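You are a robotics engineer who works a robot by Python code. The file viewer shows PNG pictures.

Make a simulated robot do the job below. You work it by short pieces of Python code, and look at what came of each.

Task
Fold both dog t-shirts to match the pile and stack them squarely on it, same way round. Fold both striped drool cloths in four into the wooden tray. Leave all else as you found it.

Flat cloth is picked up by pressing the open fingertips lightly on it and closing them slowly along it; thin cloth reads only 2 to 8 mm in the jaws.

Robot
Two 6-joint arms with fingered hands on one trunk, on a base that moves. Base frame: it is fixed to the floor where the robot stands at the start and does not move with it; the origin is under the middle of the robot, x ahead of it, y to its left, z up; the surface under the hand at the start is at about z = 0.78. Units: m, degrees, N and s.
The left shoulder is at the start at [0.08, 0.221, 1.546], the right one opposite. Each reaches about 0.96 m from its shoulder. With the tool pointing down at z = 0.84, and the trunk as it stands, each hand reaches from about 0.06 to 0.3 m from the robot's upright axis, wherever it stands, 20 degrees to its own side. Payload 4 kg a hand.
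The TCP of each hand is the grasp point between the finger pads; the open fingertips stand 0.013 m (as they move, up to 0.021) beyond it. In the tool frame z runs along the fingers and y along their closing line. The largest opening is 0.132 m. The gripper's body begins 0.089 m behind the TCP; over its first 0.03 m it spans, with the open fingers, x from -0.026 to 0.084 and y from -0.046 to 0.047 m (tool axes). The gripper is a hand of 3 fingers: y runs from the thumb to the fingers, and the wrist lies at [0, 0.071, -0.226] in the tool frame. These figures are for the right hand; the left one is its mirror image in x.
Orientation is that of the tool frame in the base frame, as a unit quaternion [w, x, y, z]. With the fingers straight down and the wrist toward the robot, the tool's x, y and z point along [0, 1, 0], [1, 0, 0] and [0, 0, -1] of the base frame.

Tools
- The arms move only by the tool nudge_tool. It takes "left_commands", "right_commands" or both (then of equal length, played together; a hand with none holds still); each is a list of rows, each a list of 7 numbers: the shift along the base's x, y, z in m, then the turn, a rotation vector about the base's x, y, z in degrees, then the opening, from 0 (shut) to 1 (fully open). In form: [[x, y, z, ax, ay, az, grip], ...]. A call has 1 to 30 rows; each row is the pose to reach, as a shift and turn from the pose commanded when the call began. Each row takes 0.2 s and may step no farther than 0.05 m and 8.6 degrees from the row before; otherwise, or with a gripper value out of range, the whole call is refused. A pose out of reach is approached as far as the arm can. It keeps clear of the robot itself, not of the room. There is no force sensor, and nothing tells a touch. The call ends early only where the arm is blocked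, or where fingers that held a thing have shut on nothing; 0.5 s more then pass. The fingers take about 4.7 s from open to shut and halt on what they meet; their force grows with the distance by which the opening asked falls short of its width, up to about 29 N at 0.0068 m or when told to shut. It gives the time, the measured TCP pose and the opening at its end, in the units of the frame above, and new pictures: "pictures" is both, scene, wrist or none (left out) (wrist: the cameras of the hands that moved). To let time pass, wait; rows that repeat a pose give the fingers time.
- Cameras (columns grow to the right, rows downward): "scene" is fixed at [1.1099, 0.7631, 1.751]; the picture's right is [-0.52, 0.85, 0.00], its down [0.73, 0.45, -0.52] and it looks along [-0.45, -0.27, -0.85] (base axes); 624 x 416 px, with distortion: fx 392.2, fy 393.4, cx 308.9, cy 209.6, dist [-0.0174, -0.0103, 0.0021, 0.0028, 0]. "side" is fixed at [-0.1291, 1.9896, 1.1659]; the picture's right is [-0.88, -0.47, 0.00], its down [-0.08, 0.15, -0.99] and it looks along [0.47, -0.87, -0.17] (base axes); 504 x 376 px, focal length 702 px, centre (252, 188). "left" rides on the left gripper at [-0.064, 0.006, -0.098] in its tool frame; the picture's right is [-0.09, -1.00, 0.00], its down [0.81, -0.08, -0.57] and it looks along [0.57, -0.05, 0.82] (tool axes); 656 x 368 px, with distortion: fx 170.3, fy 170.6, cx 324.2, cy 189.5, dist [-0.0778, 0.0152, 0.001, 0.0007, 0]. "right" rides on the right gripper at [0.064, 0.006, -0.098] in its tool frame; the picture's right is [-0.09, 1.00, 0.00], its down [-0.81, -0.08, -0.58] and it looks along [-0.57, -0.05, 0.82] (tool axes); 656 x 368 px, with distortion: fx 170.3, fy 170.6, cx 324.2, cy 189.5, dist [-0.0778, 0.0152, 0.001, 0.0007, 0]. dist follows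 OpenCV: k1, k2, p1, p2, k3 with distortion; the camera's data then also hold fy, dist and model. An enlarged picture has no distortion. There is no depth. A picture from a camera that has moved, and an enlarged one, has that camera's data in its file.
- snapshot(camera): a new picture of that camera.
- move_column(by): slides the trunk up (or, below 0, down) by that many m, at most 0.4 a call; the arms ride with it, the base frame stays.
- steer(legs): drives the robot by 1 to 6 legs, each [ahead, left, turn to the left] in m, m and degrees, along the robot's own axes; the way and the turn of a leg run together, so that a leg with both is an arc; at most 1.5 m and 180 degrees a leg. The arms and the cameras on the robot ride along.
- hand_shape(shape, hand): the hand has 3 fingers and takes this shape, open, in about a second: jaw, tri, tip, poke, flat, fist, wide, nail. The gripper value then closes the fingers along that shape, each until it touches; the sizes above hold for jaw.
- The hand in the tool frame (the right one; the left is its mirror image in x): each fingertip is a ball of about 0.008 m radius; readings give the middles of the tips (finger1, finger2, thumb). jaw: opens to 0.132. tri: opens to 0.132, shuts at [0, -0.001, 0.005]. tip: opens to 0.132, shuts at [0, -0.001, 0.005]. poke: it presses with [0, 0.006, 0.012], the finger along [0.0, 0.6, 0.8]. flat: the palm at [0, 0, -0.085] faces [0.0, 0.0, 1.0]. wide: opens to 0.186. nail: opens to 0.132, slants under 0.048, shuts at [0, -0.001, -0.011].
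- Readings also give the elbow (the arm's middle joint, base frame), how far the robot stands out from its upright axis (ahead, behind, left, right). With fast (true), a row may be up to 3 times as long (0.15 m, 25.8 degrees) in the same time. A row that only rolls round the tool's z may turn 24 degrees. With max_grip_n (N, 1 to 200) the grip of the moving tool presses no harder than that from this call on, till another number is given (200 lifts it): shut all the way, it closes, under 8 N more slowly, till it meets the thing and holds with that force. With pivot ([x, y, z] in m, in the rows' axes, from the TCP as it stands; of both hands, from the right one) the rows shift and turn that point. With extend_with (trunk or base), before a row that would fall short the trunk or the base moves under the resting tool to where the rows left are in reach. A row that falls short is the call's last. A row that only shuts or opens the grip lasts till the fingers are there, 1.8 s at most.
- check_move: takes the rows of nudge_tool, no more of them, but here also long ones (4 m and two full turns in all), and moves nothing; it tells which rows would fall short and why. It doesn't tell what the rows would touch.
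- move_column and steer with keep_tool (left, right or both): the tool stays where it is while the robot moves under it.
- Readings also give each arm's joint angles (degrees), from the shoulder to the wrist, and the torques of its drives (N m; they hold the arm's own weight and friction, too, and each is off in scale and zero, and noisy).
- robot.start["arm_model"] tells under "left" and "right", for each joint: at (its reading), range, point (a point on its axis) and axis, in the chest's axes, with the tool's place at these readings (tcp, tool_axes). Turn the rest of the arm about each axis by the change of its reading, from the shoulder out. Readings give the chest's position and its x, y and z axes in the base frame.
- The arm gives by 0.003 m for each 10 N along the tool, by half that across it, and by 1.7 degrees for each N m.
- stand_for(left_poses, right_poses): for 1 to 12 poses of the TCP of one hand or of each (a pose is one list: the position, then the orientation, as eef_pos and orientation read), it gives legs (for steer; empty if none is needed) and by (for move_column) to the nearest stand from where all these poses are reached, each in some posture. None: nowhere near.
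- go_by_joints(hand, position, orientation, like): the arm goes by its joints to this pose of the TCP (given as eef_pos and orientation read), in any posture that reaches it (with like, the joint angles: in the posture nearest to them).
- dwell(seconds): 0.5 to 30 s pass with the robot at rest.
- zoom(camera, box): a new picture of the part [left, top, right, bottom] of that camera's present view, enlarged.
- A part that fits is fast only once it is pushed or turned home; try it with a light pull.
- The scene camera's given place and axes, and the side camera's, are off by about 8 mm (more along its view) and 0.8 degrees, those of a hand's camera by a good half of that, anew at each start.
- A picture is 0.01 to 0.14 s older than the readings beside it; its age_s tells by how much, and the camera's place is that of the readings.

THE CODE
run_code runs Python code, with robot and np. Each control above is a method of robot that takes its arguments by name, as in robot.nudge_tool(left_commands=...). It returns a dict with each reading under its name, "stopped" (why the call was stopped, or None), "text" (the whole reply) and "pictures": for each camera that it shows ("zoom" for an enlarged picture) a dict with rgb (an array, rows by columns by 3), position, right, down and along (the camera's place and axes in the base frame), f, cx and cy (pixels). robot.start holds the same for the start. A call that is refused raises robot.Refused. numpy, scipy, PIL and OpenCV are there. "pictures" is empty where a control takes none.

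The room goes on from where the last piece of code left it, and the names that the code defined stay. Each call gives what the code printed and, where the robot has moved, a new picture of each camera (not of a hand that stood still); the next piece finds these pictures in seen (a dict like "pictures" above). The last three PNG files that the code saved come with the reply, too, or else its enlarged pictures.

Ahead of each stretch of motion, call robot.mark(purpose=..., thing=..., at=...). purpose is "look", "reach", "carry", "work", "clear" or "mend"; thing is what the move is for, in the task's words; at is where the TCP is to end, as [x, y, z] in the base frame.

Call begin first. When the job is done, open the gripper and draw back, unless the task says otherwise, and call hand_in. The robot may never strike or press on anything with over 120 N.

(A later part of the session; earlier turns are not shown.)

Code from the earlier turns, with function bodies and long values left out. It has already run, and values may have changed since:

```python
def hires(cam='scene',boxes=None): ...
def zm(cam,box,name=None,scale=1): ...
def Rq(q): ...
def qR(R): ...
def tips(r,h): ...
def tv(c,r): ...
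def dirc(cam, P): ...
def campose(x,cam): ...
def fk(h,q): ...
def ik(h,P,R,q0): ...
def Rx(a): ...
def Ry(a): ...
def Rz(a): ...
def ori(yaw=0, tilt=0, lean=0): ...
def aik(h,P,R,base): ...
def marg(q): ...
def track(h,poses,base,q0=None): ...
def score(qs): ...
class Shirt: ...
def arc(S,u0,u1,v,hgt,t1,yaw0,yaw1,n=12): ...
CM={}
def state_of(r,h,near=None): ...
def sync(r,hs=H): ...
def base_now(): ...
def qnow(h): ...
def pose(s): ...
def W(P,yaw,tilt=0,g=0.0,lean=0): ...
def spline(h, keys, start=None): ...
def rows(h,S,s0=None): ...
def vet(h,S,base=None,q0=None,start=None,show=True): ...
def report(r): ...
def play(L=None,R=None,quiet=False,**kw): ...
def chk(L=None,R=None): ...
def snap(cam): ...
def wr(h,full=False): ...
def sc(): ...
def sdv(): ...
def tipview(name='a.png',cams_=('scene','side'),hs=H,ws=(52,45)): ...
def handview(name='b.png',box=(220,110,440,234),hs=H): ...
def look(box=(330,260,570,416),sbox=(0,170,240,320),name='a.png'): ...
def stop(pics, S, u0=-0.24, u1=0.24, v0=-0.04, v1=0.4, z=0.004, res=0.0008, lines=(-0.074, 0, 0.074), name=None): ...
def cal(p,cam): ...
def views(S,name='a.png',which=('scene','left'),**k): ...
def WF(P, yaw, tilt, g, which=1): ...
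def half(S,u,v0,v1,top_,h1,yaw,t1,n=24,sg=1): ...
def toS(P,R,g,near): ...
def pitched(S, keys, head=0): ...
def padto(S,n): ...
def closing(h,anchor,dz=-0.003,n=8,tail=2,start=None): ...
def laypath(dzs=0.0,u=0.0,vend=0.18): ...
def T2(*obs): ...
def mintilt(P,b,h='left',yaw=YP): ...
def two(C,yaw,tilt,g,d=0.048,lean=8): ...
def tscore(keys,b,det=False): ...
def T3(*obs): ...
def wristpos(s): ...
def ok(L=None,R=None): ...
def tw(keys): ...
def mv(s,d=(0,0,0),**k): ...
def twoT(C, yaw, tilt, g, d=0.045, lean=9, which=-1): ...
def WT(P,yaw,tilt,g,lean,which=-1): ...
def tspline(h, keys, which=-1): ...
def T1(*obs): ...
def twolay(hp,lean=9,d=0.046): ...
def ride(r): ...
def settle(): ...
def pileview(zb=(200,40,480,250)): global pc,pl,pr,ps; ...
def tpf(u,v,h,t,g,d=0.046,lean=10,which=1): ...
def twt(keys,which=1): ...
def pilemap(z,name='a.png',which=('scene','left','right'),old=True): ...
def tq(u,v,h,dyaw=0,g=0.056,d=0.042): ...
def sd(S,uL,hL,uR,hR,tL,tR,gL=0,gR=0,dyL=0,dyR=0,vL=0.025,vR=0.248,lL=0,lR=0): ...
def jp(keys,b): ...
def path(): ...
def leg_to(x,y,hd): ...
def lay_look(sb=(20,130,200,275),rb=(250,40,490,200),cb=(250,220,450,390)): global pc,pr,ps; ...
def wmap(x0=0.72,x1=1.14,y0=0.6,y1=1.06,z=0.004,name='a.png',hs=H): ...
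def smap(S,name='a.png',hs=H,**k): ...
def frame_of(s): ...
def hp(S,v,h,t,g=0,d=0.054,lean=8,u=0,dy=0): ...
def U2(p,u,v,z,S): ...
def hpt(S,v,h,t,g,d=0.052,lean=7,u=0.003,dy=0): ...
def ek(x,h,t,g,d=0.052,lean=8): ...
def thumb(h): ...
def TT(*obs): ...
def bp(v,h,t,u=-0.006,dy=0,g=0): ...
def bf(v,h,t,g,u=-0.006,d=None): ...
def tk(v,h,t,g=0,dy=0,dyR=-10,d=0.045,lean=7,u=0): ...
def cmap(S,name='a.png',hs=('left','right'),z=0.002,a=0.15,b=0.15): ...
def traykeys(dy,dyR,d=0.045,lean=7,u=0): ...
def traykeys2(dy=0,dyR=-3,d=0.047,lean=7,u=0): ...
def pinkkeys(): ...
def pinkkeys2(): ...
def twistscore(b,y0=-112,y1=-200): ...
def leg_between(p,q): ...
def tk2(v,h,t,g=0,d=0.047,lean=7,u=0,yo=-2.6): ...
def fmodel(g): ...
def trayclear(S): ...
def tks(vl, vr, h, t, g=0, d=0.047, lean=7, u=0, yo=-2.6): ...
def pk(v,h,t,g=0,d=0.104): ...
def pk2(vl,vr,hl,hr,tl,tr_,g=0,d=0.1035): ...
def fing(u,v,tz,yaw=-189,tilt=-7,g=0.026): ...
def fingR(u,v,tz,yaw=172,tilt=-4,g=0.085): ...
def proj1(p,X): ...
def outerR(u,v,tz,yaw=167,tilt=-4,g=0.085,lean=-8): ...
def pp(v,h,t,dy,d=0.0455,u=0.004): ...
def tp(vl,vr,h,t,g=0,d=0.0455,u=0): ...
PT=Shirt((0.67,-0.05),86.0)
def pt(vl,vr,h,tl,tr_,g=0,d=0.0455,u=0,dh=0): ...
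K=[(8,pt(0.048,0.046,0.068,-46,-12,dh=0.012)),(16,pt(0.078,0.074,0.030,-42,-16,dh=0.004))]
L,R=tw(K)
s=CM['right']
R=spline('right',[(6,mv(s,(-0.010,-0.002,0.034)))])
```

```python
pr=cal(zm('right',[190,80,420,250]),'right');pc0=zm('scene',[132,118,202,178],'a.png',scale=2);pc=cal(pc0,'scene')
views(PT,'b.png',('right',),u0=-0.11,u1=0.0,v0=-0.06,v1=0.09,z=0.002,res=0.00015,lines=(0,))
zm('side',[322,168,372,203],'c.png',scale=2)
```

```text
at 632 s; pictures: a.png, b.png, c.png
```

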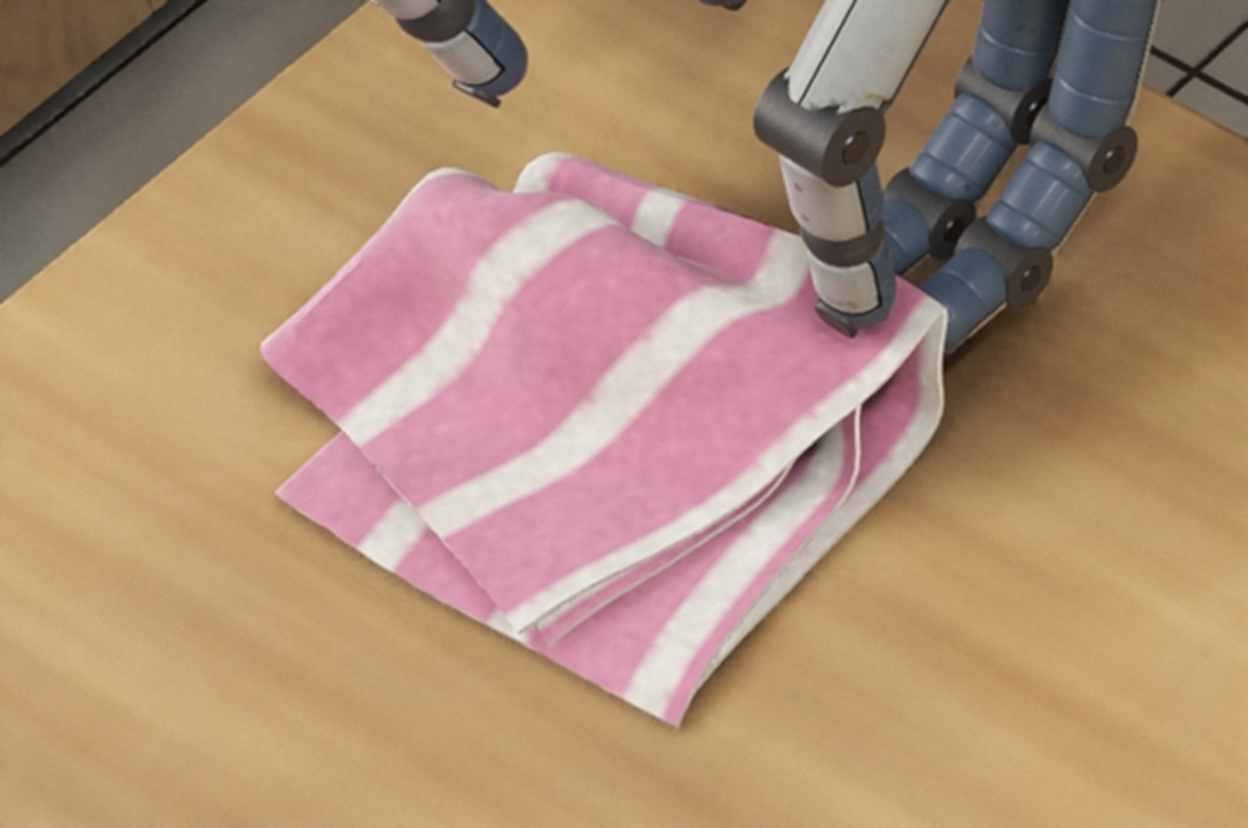

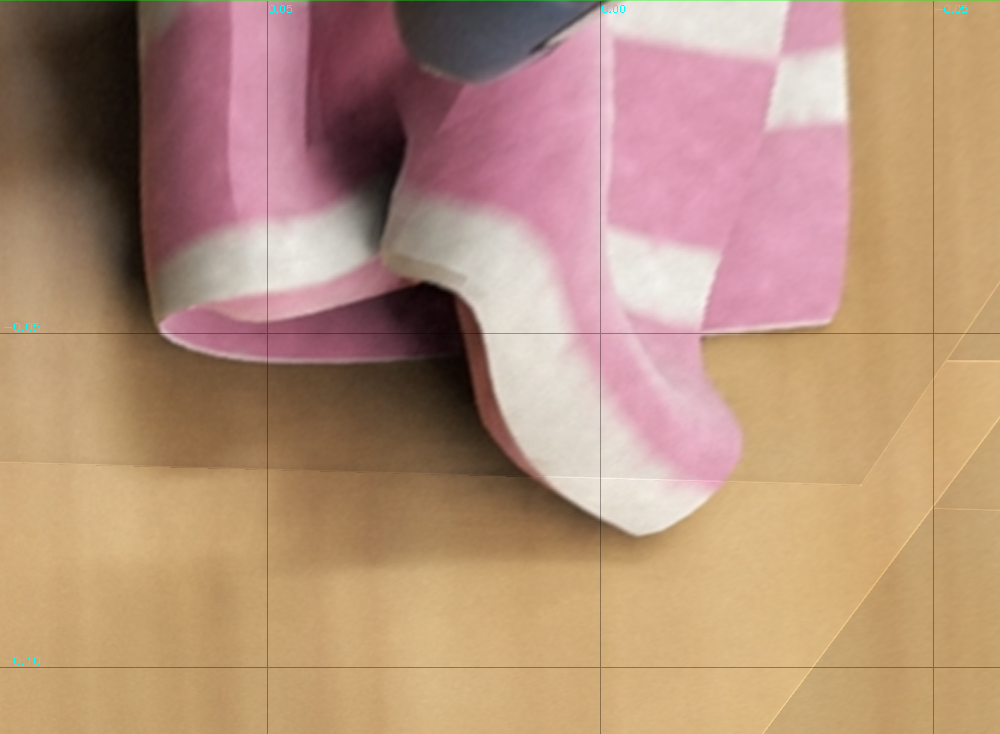

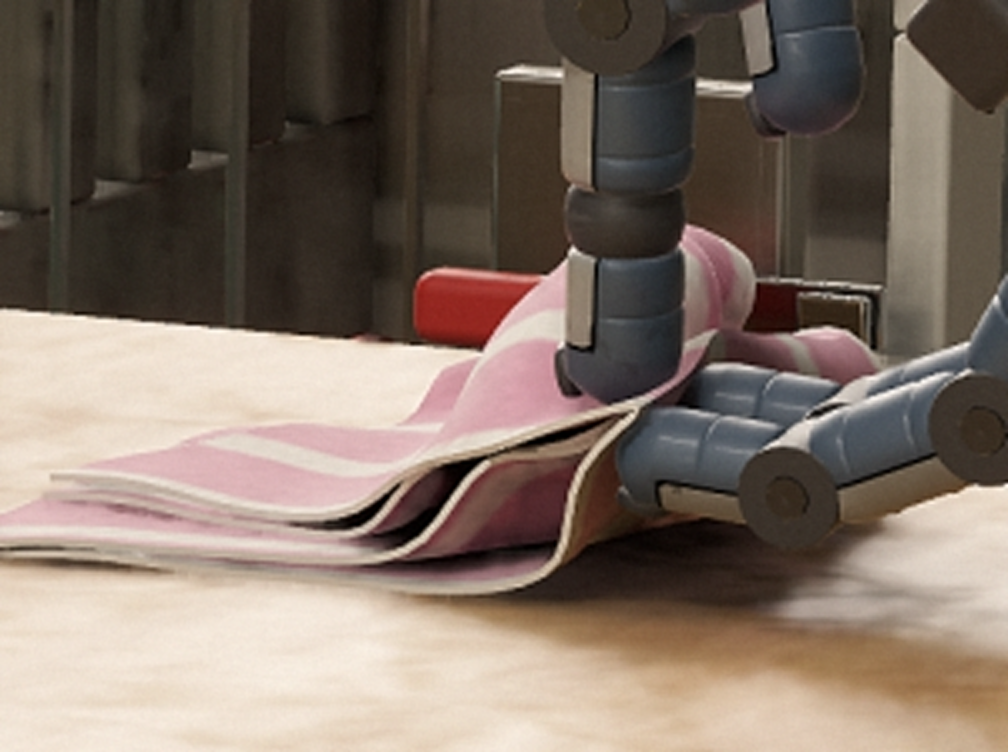

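```python
def innerR(u,v,tz,yaw=176,tilt=-8,g=0.04,lean=0,S=None):
    s=WT((S or PT).P(u,v,tz+0.008),yaw,tilt,g,lean,1);s[:3]+=pose(s)[1]@np.array([0.012,0,0]);return s
robot.mark(purpose='mend',thing='pink drool cloth',at=list(PT.P(0.058,-0.009,0.013)))
s=CM['left']
L1=tspline('left',[(7,W(thumb('left')+[0,0,0.001],s[3],-18,0.03,7))])
aL=W(PT.P(0.058,-0.009,0.04),-183,2,0.028,7)
L=np.vstack([L1,spline('left',[(3,mv(L1[-1],(0.002,0.002,0.026),tilt=-13)),(12,aL)],start=L1[-1])])
R=spline('right',[(4,CM['right'].copy()),(17,innerR(-0.074,-0.001,0.035))]);R=padto(R,len(L))
vet('left',L);vet('right',R);ok(L,R);play(L,R)
zm('side',[300,150,400,220],'a.png',scale=2);cmap(PT,'b.png',hs=('scene','left','right'),z=0.003,a=0.12,b=0.12);handview('c.png',box=(200,70,520,250))
```

```text
left step 0.017 5.1 margin [51. 41. 30. 74. 55. 20.] min|q5| 50.0 dq 9.0 end [ -20.   -3.  101.  -10.  -60. -152.]
right step 0.014 0.9 margin [ 69.  45.  30. 135.  62.  20.] min|q5| 51.0 dq 2.0 end [ -24.   -4.  102.  -20.  -53. -152.]
left [0.683  0.0074 0.8209] [-183.     1.7    7.1] err [-0.   0.2 -0.6] open 0.0291 tipz [0.0255 0.0284 0.027 ] q [-20.6, -3.7, 0.0, 101.6, -10.7, -60.3, -151.7]
right [ 0.6926 -0.1372  0.8322] [175.8  -7.9  -0.2] err [ 0.1  0.6 -1.2] open 0.0402 tipz [0.034  0.033  0.0424] q [-24.0, -4.2, 0.0, 101.9, -20.3, -53.6, -152.2]
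t 636.8 base [0.1955, -0.0115, -6.0] cz 1.4151 stopped None
at 637 s; pictures: scene, right, left, side, a.png, b.png, c.png
```

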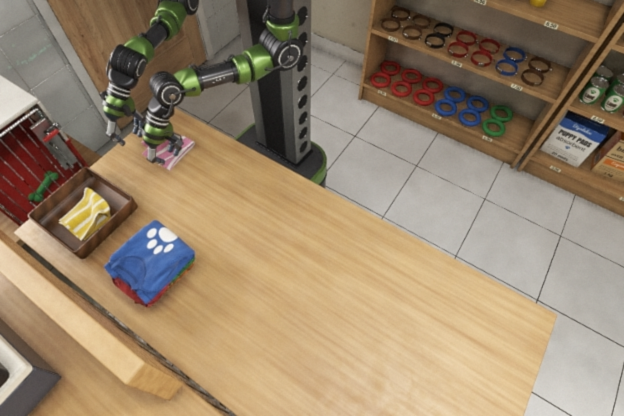

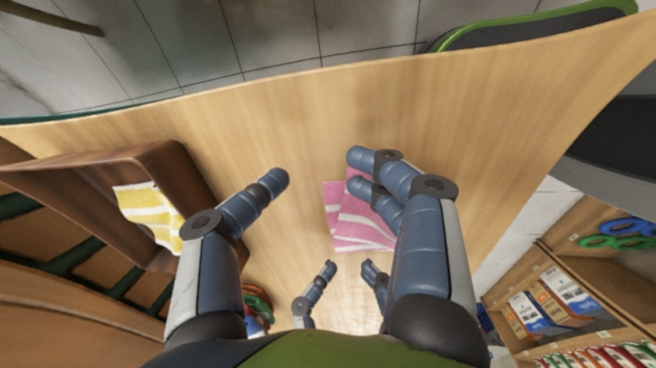

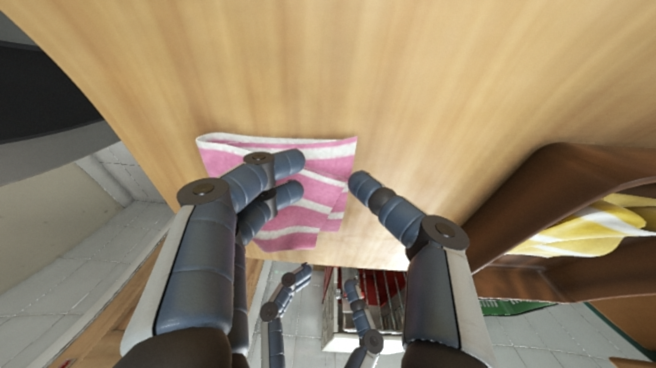

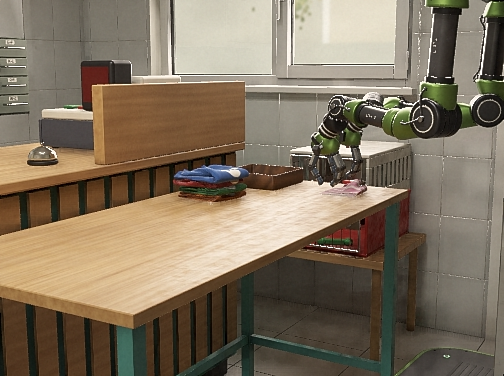

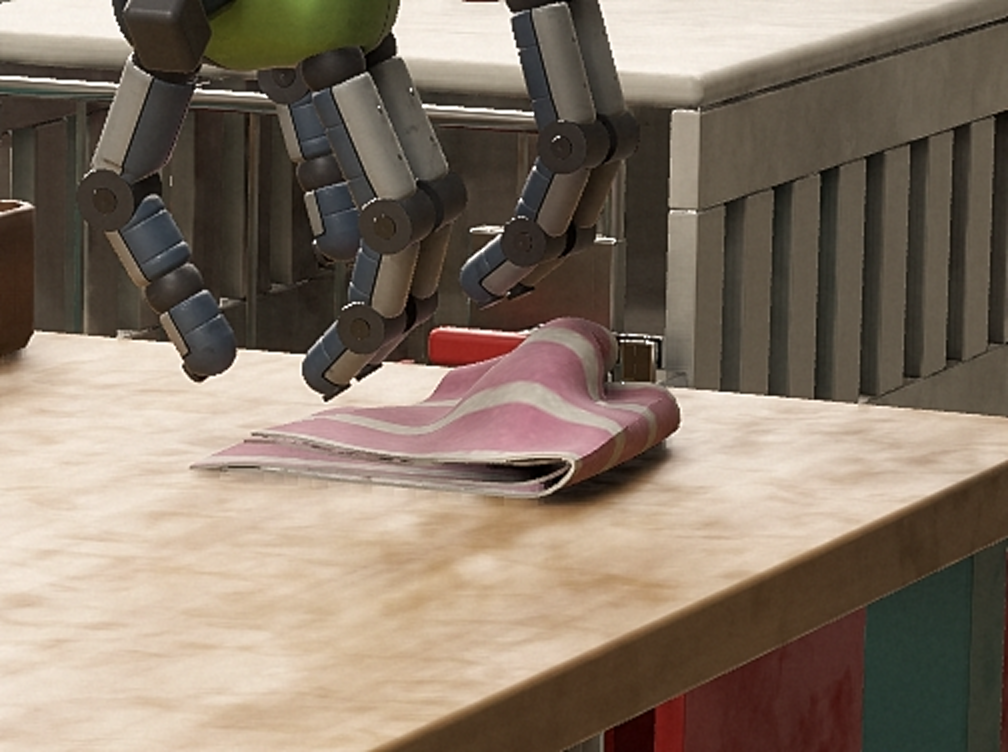

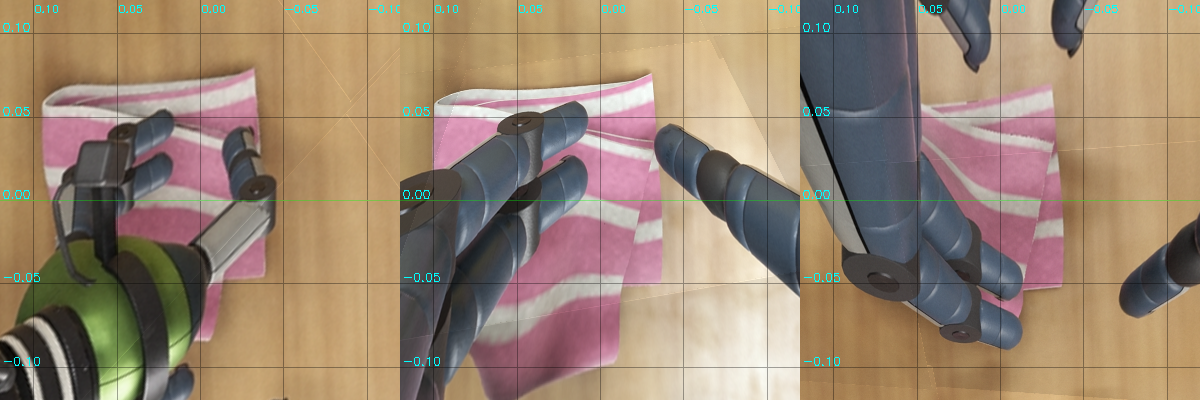

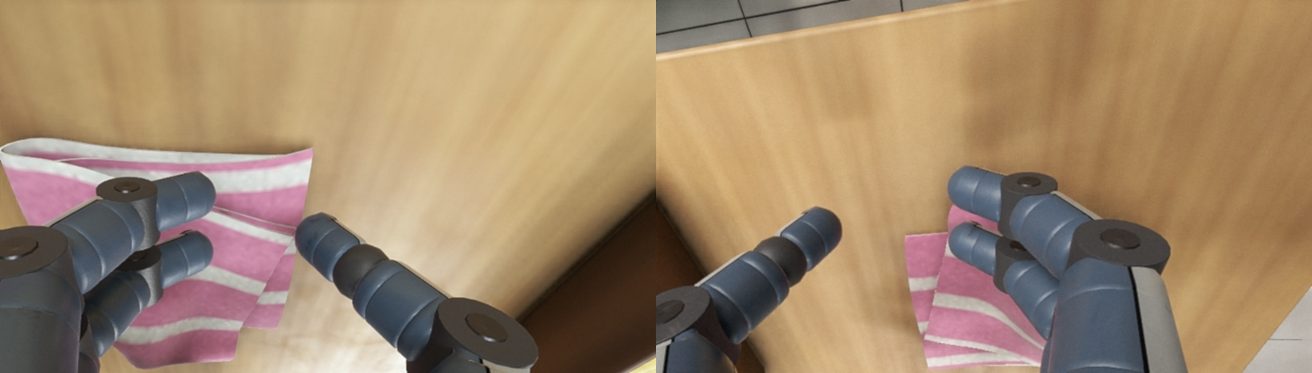

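```python
aL=W(PT.P(0.068,-0.003,0.0138),-186,1.2,0.028,0)
L=spline('left',[(7,aL)])
R=spline('right',[(8,innerR(-0.073,0.001,0.0008)),(9,innerR(-0.073,0.001,0.0008)),(22,innerR(-0.092,0.05,0.0008))])
L=padto(L,len(R));vet('left',L);vet('right',R);ok(L,R);play(L,R)
zm('side',[300,150,400,220],'a.png',scale=2);cmap(PT,'b.png',hs=('scene','left','right'),z=0.003,a=0.12,b=0.12);handview('c.png',box=(200,70,520,250))
```

```text
left step 0.006 1.6 margin [ 84.  62.  46. 147.  55.  19.] min|q5| 58.0 dq 1.0 end [ -23.   -4.   97.  -17.  -58. -153.]
right step 0.006 0.0 margin [ 83.  54.  43. 142.  62.  19.] min|q5| 48.0 dq 1.0 end [ -24.  -12.  104.  -22.  -48. -149.]
left [0.6774 0.0174 0.7957] [-1.862e+02  1.300e+00 -1.000e-01] err [-0.3 -0.2  0.4] open 0.029 tipz [0.0016 0.0015 0.002 ] q [-23.3, -3.7, 0.0, 97.5, -16.9, -58.6, -152.6]
right [ 0.6415 -0.1516  0.7998] [175.8  -7.9  -0.4] err [1.2 0.6 0.6] open 0.0405 tipz [0.0016 0.0006 0.01  ] q [-24.3, -12.1, 0.0, 104.0, -22.1, -48.2, -149.2]
t 641.6 base [0.1955, -0.0115, -6.0] cz 1.4151 stopped None
at 642 s; pictures: scene, right, left, side, a.png, b.png, c.png
```

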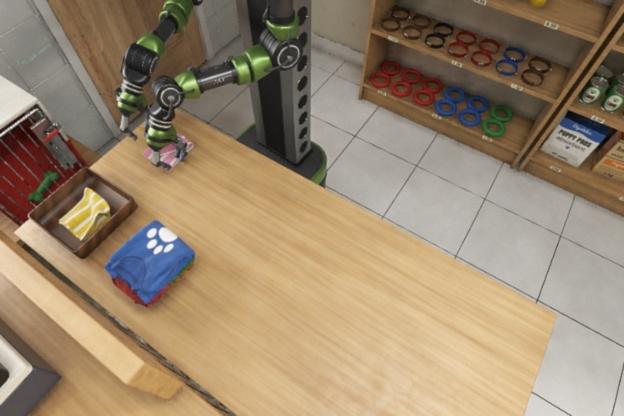

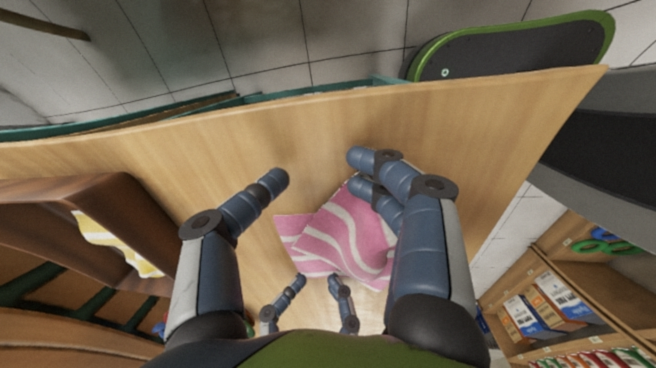

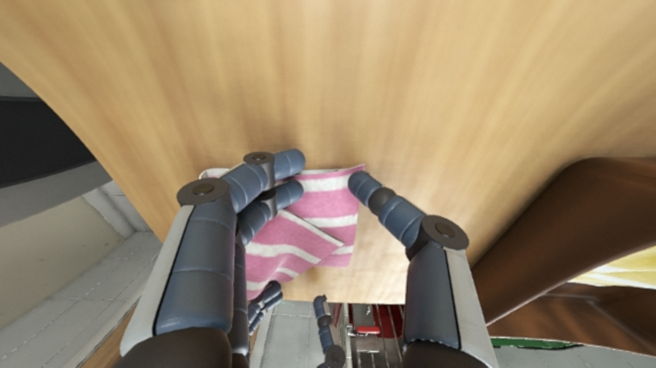

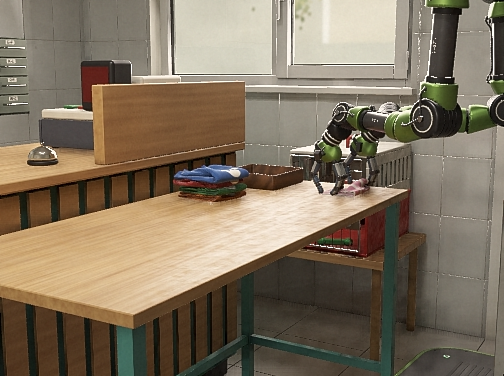

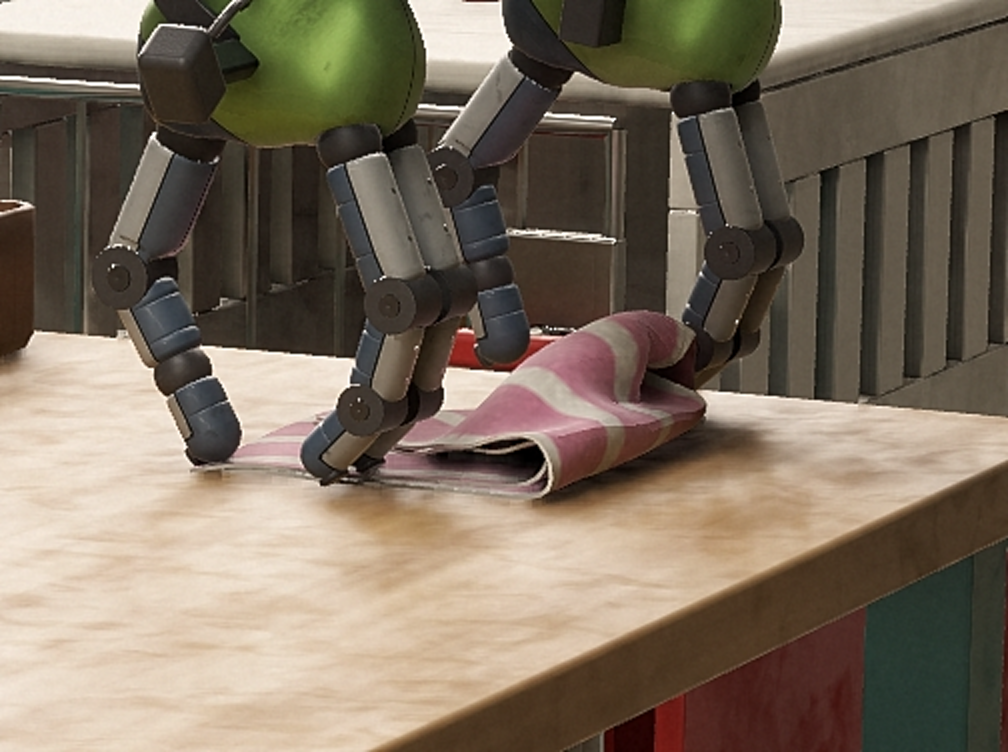

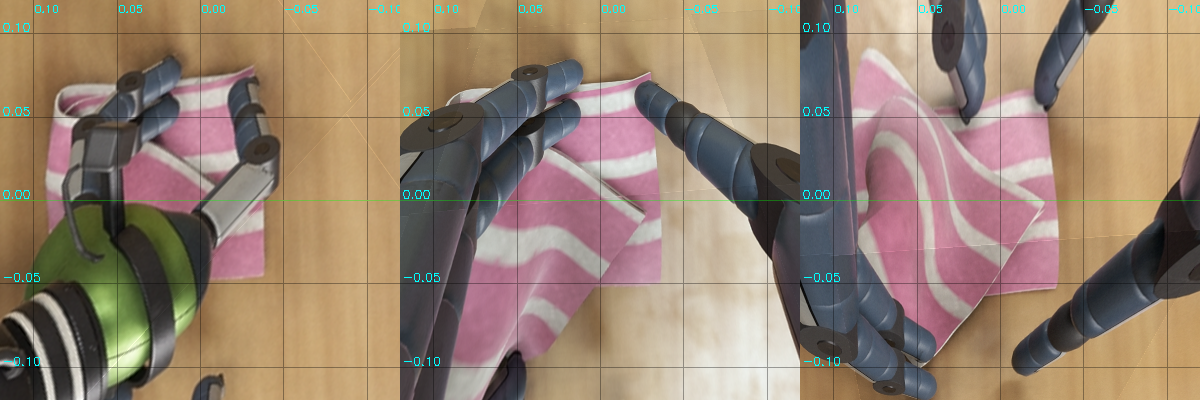

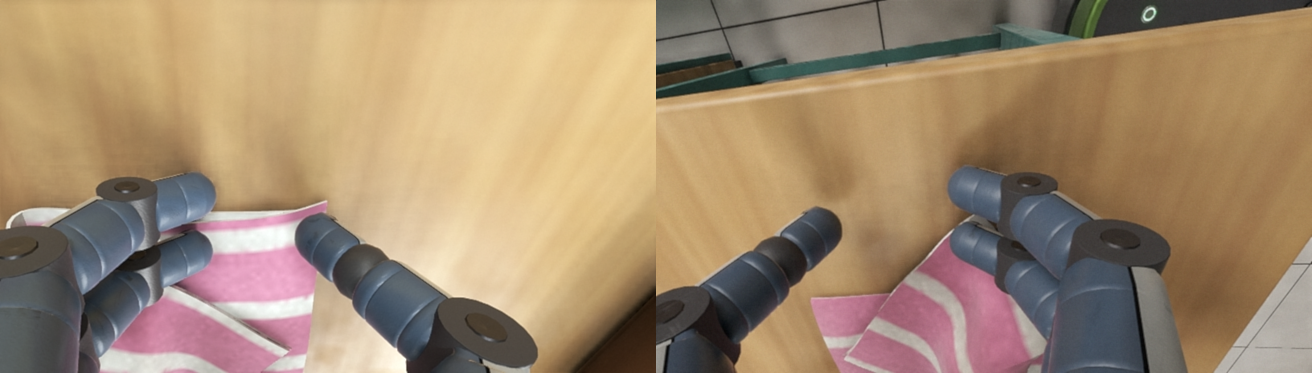

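```python
R=spline('right',[(14,innerR(-0.110,0.118,0.0008,yaw=178))])
vet('right',R);ok(None,R);play(None,R)
zm('side',[300,150,410,225],'a.png',scale=2);cmap(PT,'b.png',hs=('scene','left','right'),z=0.003,a=0.14,b=0.15);handview('c.png',box=(130,90,450,270))
```

```text
right step 0.007 0.2 margin [ 81.  43.  35. 141.  67.  23.] min|q5| 45.0 dq 1.0 end [ -26.  -23.  112.  -23.  -45. -148.]
left [0.6773 0.0174 0.7958] [-1.862e+02  1.300e+00 -1.000e-01] err [-0.4 -0.2  0.5] open 0.0288 tipz [0.0017 0.0016 0.0023] q [-23.3, -3.7, 0.0, 97.5, -16.8, -58.6, -152.6]
right [ 0.5734 -0.1639  0.7997] [177.7  -7.9  -0.2] err [1.7 0.6 0.5] open 0.0402 tipz [0.0015 0.0005 0.0099] q [-25.9, -22.6, 0.0, 112.2, -22.6, -46.1, -148.4]
t 644.7 base [0.1955, -0.0115, -6.0] cz 1.4151 stopped None
at 645 s; pictures: scene, right, side, a.png, b.png, c.png
```

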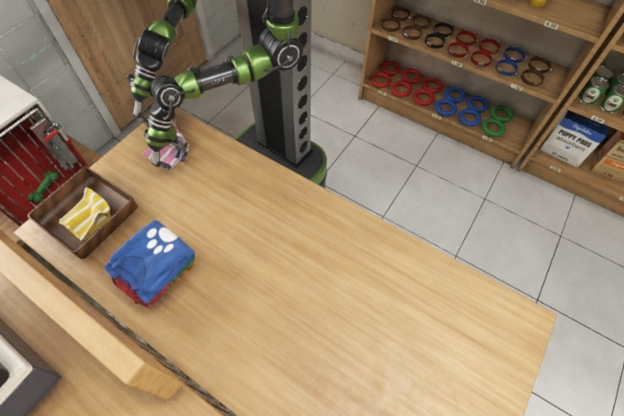

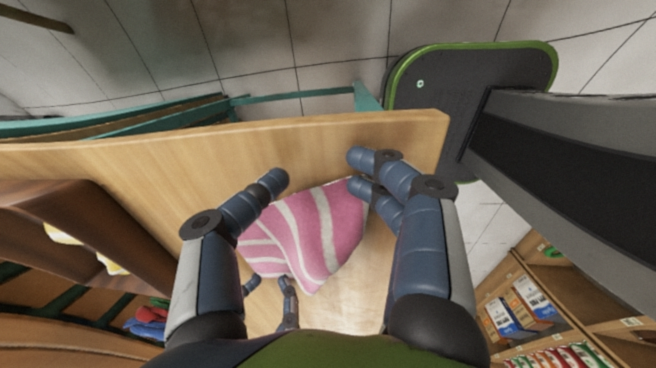

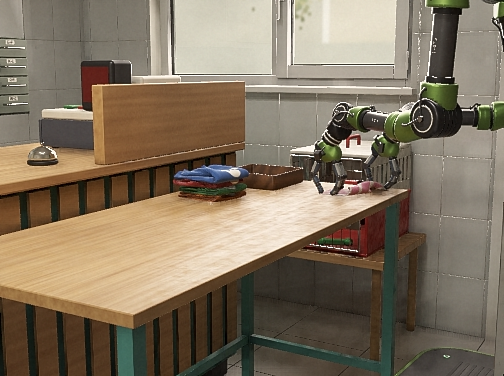

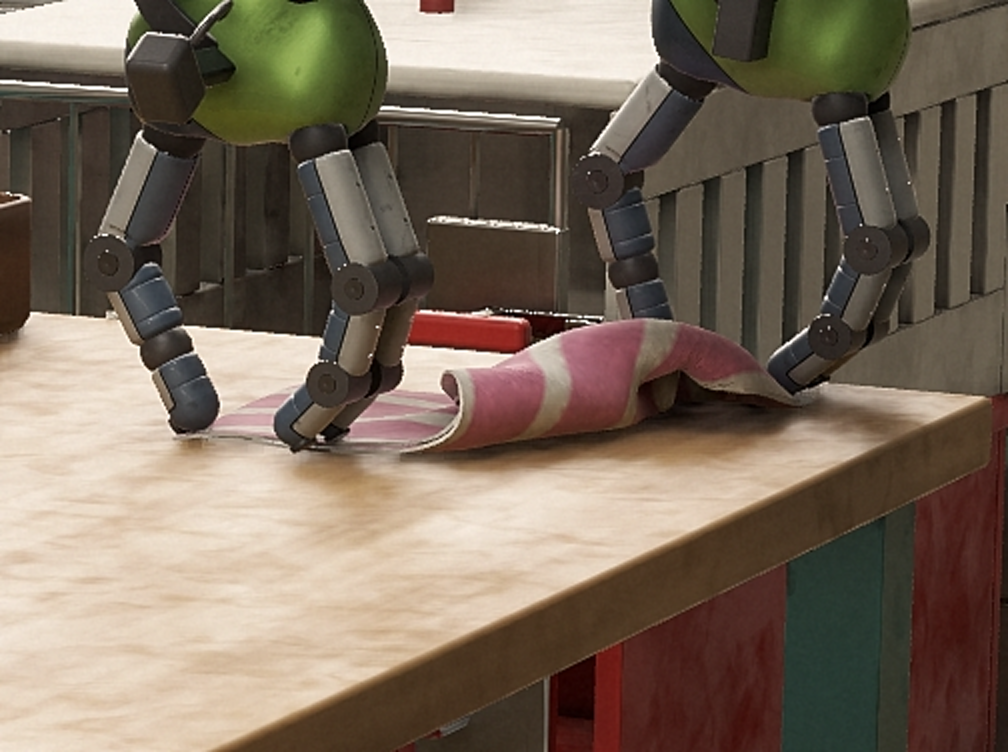

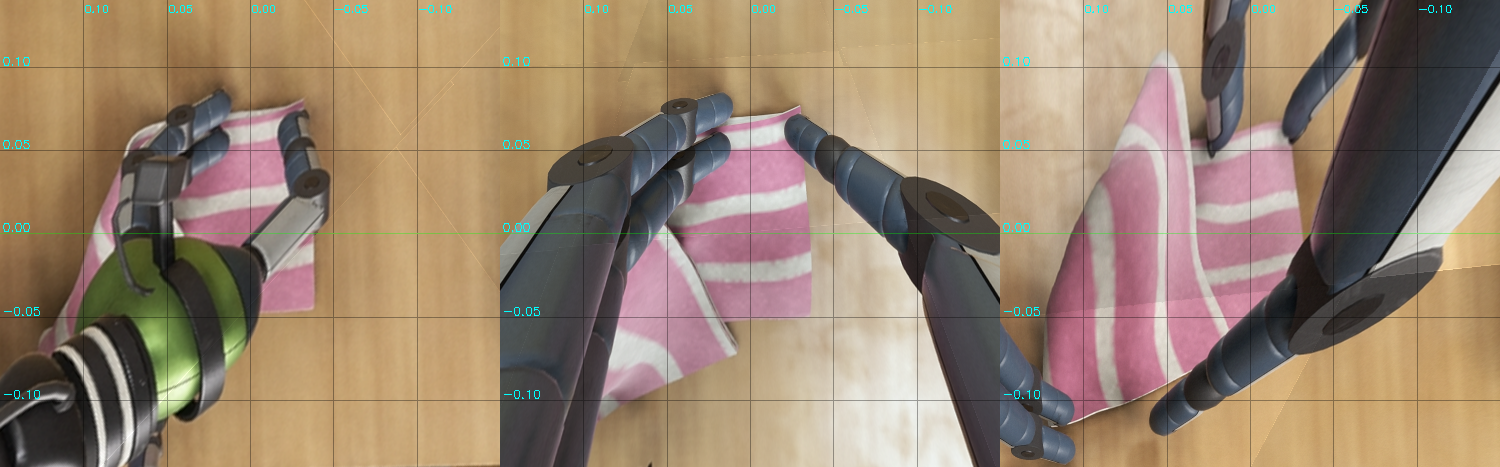

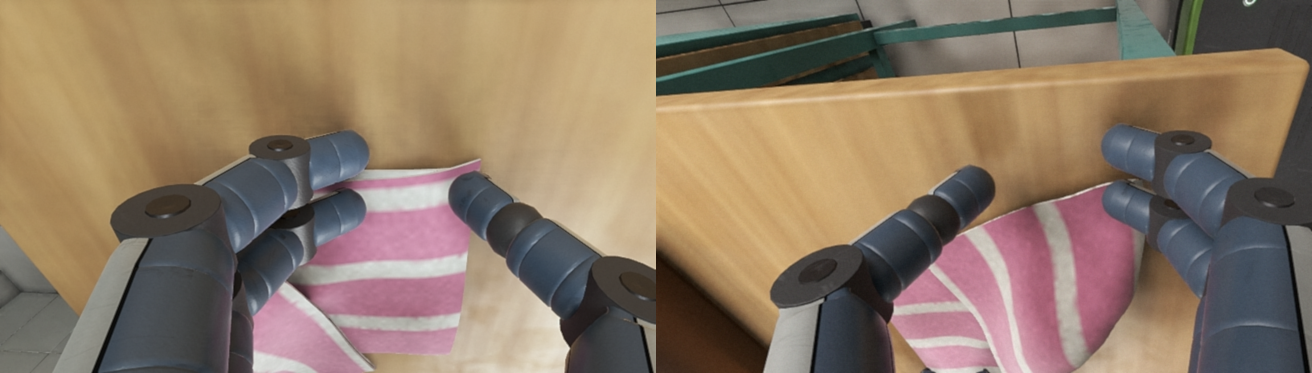

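```python
robot.mark(purpose='reach',thing='pink drool cloth',at=list(PT.P(-0.033,-0.010,0.013)))
aL=W(PT.P(0.055,-0.007,0.028),-182,2,0.027,7);aR=W(PT.P(-0.033,-0.010,0.030),178,2,0.027,-7)
R=spline('right',[(4,mv(CM['right'],(0.002,0,0.036))),(11,mv(aR,(-0.03,-0.012,0.028),tilt=-2,g=0.031,lean=-4)),(17,aR)])
L=spline('left',[(9,CM['left'].copy()),(12,mv(CM['left'],(0,0,0.012))),(17,aL)])
vet('left',L);vet('right',R);ok(L,R);play(L,R)
zm('side',[300,150,410,225],'a.png',scale=2);cmap(PT,'b.png',hs=('scene','left','right'),z=0.003,a=0.14,b=0.15);handview('c.png',box=(220,100,440,234))
```

```text
left step 0.006 2.4 margin [ 84.  62.  48. 147.  55.  19.] min|q5| 58.0 dq 1.0 end [ -21.   -3.   99.  -12.  -59. -150.]
right step 0.02 1.4 margin [ 78.  43.  29. 141.  54.  19.] min|q5| 45.0 dq 3.0 end [ -26.    0.   95.  -10.  -58. -153.]
left [0.6806 0.0046 0.8085] [-182.1    1.7    7. ] err [-0.2  0.2 -1. ] open 0.0278 tipz [0.0132 0.0164 0.0149] q [-21.5, -3.8, 0.0, 99.6, -12.2, -58.7, -149.3]
right [ 0.6783 -0.0838  0.8101] [177.9   1.8  -7.1] err [ 0.6 -0.2 -1.4] open 0.027 tipz [0.0151 0.018  0.0164] q [-26.0, -0.1, 0.0, 95.8, -9.8, -58.0, -153.1]
t 648.8 base [0.1955, -0.0116, -6.0] cz 1.4151 stopped None
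at 649 s; pictures: scene, right, left, side, a.png, b.png, c.png
```

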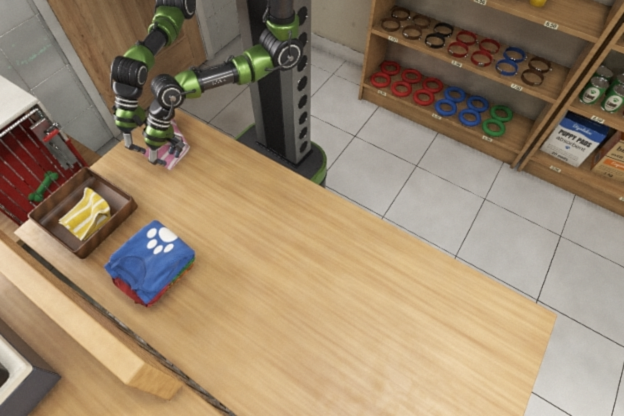

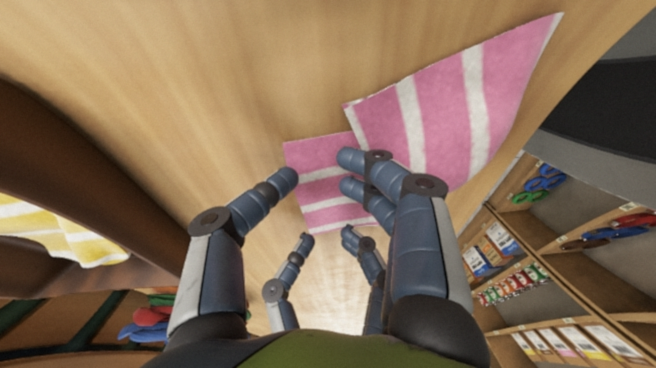

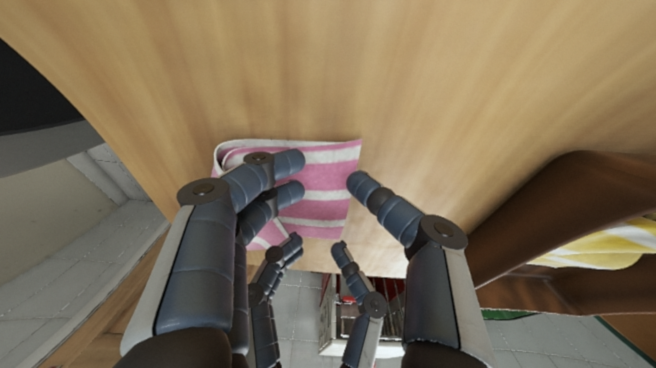

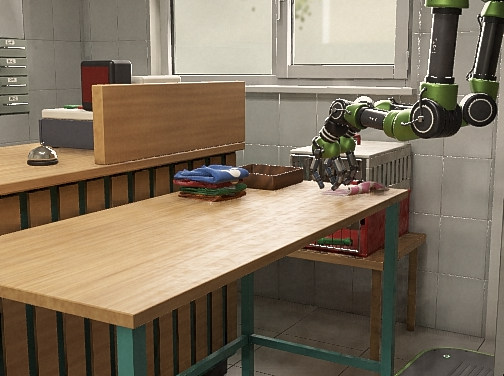

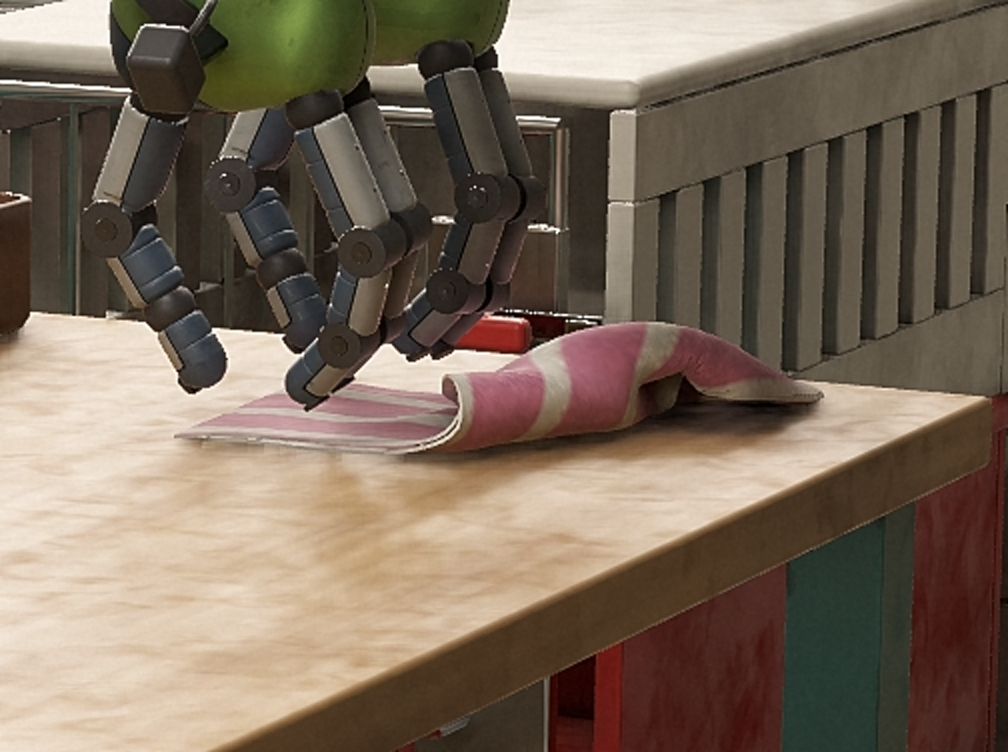

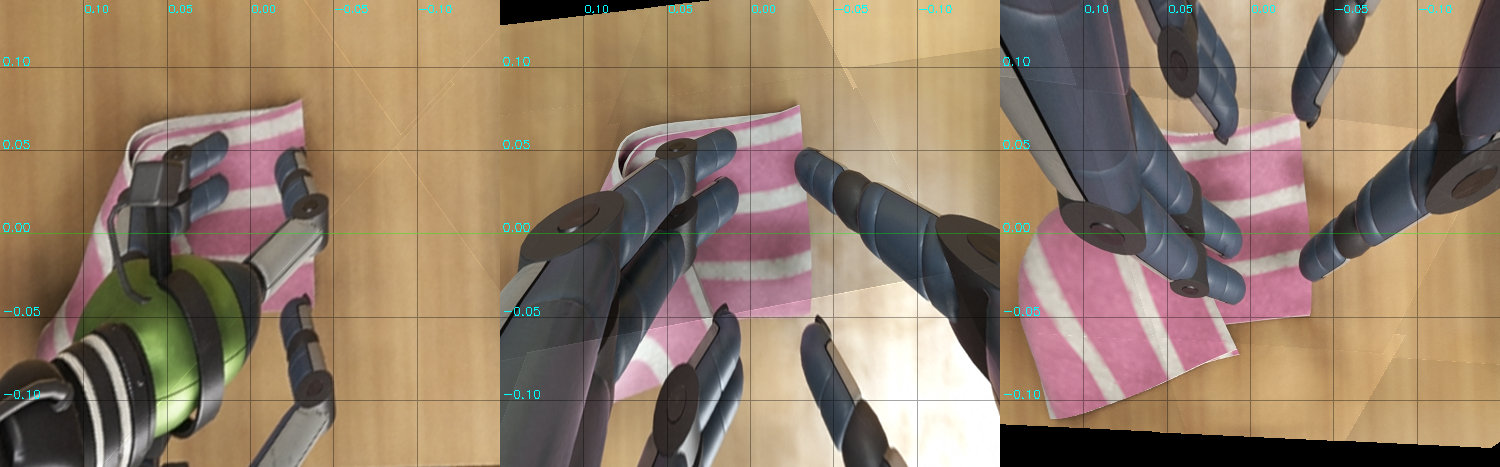

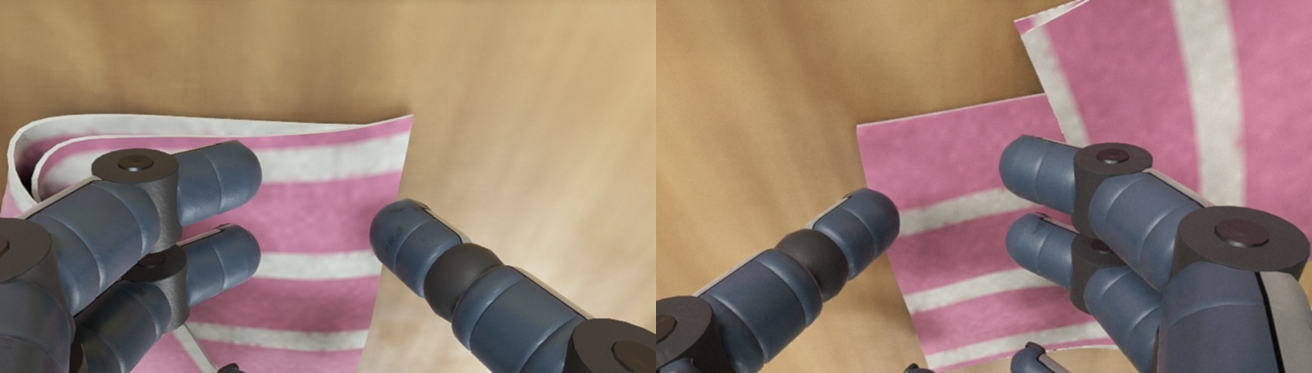

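```python
aL=W(PT.P(0.054,-0.003,0.0128),-182,2,0.027,7);aR=W(PT.P(-0.034,-0.0075,0.0130),178,2,0.026,-7)
L=spline('left',[(5,aL),(6,aL)]);R=spline('right',[(5,aR),(6,aR)])
L=np.vstack([L,closing('left',0,dz=-0.0035,n=9,start=aL)]);R=np.vstack([R,closing('right',0,dz=-0.0035,n=9,start=aR)])
vet('left',L);vet('right',R);ok(L,R);play(L,R)
handview('c.png');zm('side',[300,150,410,225],'a.png',scale=2)
```

```text
left step 0.005 0.0 margin [ 86.  62.  48. 151.  56.  22.] min|q5| 56.0 dq 1.0 end [ -21.   -4.   96.  -13.  -56. -148.]
right step 0.005 0.0 margin [ 81.  66.  52. 154.  57.  19.] min|q5| 55.0 dq 1.0 end [ -26.    0.   92.  -10.  -55. -153.]
left [0.6762 0.003  0.7935] [-182.3    1.6    7. ] err [-0.6 -0.7  2.7] open 0.0077 tipz [0.001  0.0023 0.0032] q [-21.9, -4.1, 0.0, 97.2, -12.8, -56.2, -148.2]
right [ 0.6764 -0.0836  0.794 ] [177.9   1.5  -7. ] err [1.3 0.8 3. ] open 0.0104 tipz [0.0001 0.0021 0.0033] q [-26.1, -0.2, 0.0, 93.1, -10.1, -55.0, -152.4]
t 653.4 base [0.1955, -0.0115, -6.0] cz 1.4151 stopped None
at 653 s; pictures: scene, right, left, side, c.png, a.png
```

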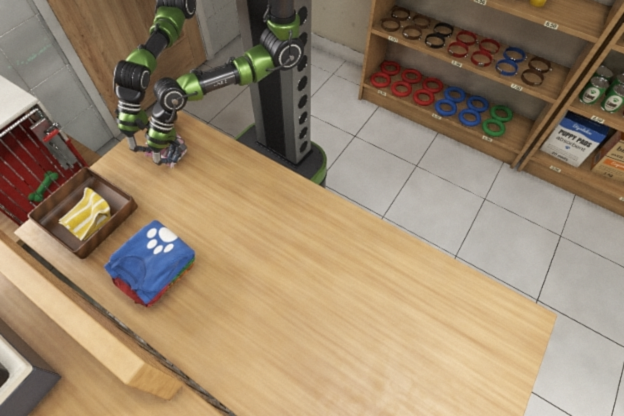

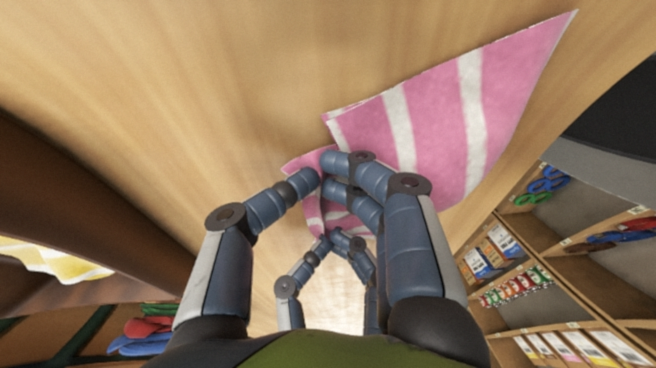

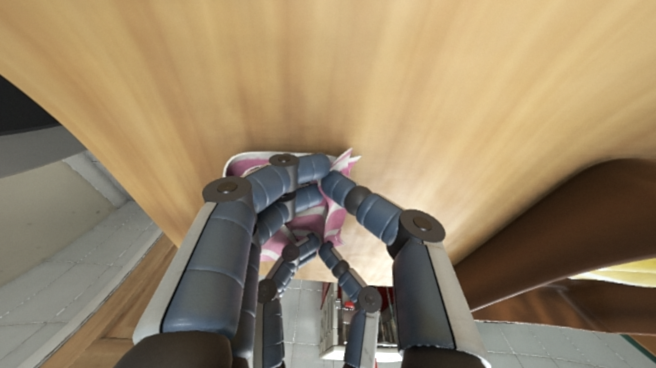

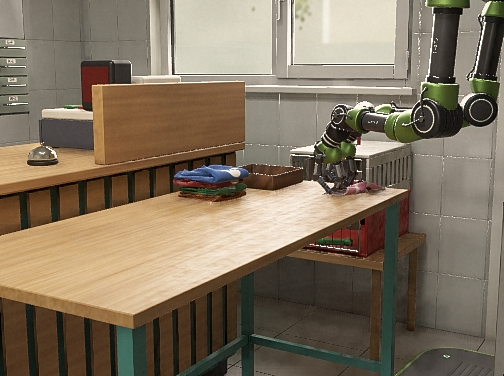

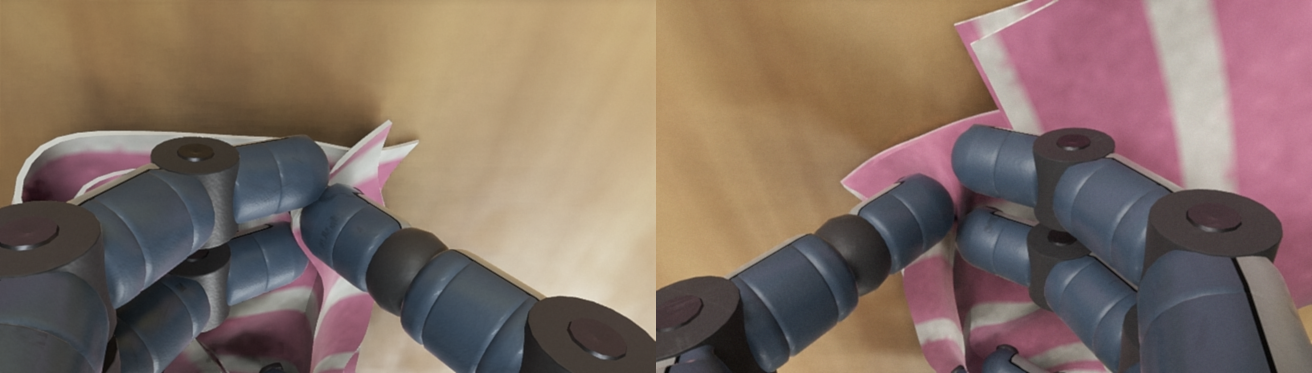

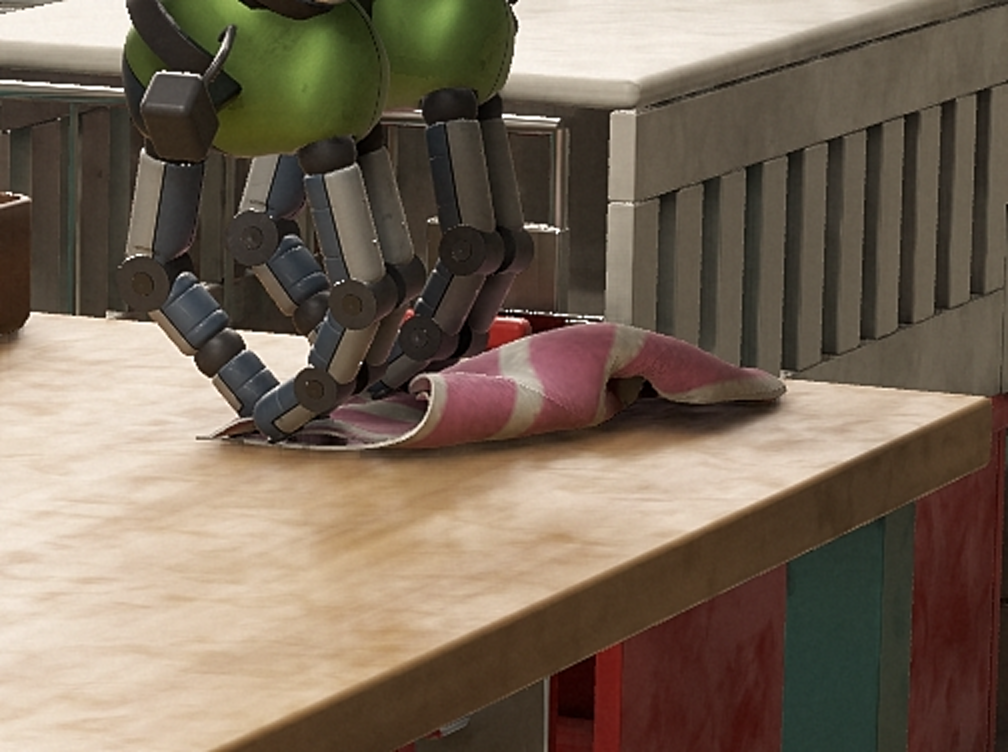

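```python
robot.mark(purpose='work',thing='pink drool cloth',at=list(PT.P(0.054,-0.06,0.26)))
L=spline('left',[(3,mv(CM['left'],(0,0,0.006))),(10,mv(CM['left'],(0.008,0,0.06),tilt=-2))]);R=spline('right',[(3,mv(CM['right'],(0,0,0.006))),(10,mv(CM['right'],(0.008,0,0.06),tilt=-2))])
vet('left',L);vet('right',R);ok(L,R);play(L,R)
handview('c.png');zm('side',[300,140,400,215],'a.png',scale=2)
```

```text
left step 0.011 0.9 margin [ 85.  61.  41. 150.  54.  23.] min|q5| 56.0 dq 2.0 end [ -22.   -5.  106.  -14.  -61. -149.]
right step 0.011 0.9 margin [ 80.  65.  45. 153.  55.  19.] min|q5| 55.0 dq 2.0 end [ -27.   -1.  102.  -11.  -60. -153.]
left [0.6844 0.003  0.8496] [-182.2   -1.6    6.9] err [-0.4 -0.7 -1.2] open 0.007 tipz [0.0572 0.0579 0.0596] q [-22.4, -4.8, 0.0, 106.7, -14.0, -62.0, -149.0]
right [ 0.6838 -0.0839  0.8489] [178.3  -2.   -7. ] err [ 0.7  0.5 -2.1] open 0.0099 tipz [0.0544 0.0575 0.0586] q [-26.6, -1.1, 0.0, 102.7, -11.3, -60.5, -153.1]
t 655.9 base [0.1955, -0.0116, -6.0] cz 1.4151 stopped None
at 656 s; pictures: scene, right, left, side, c.png, a.png
```

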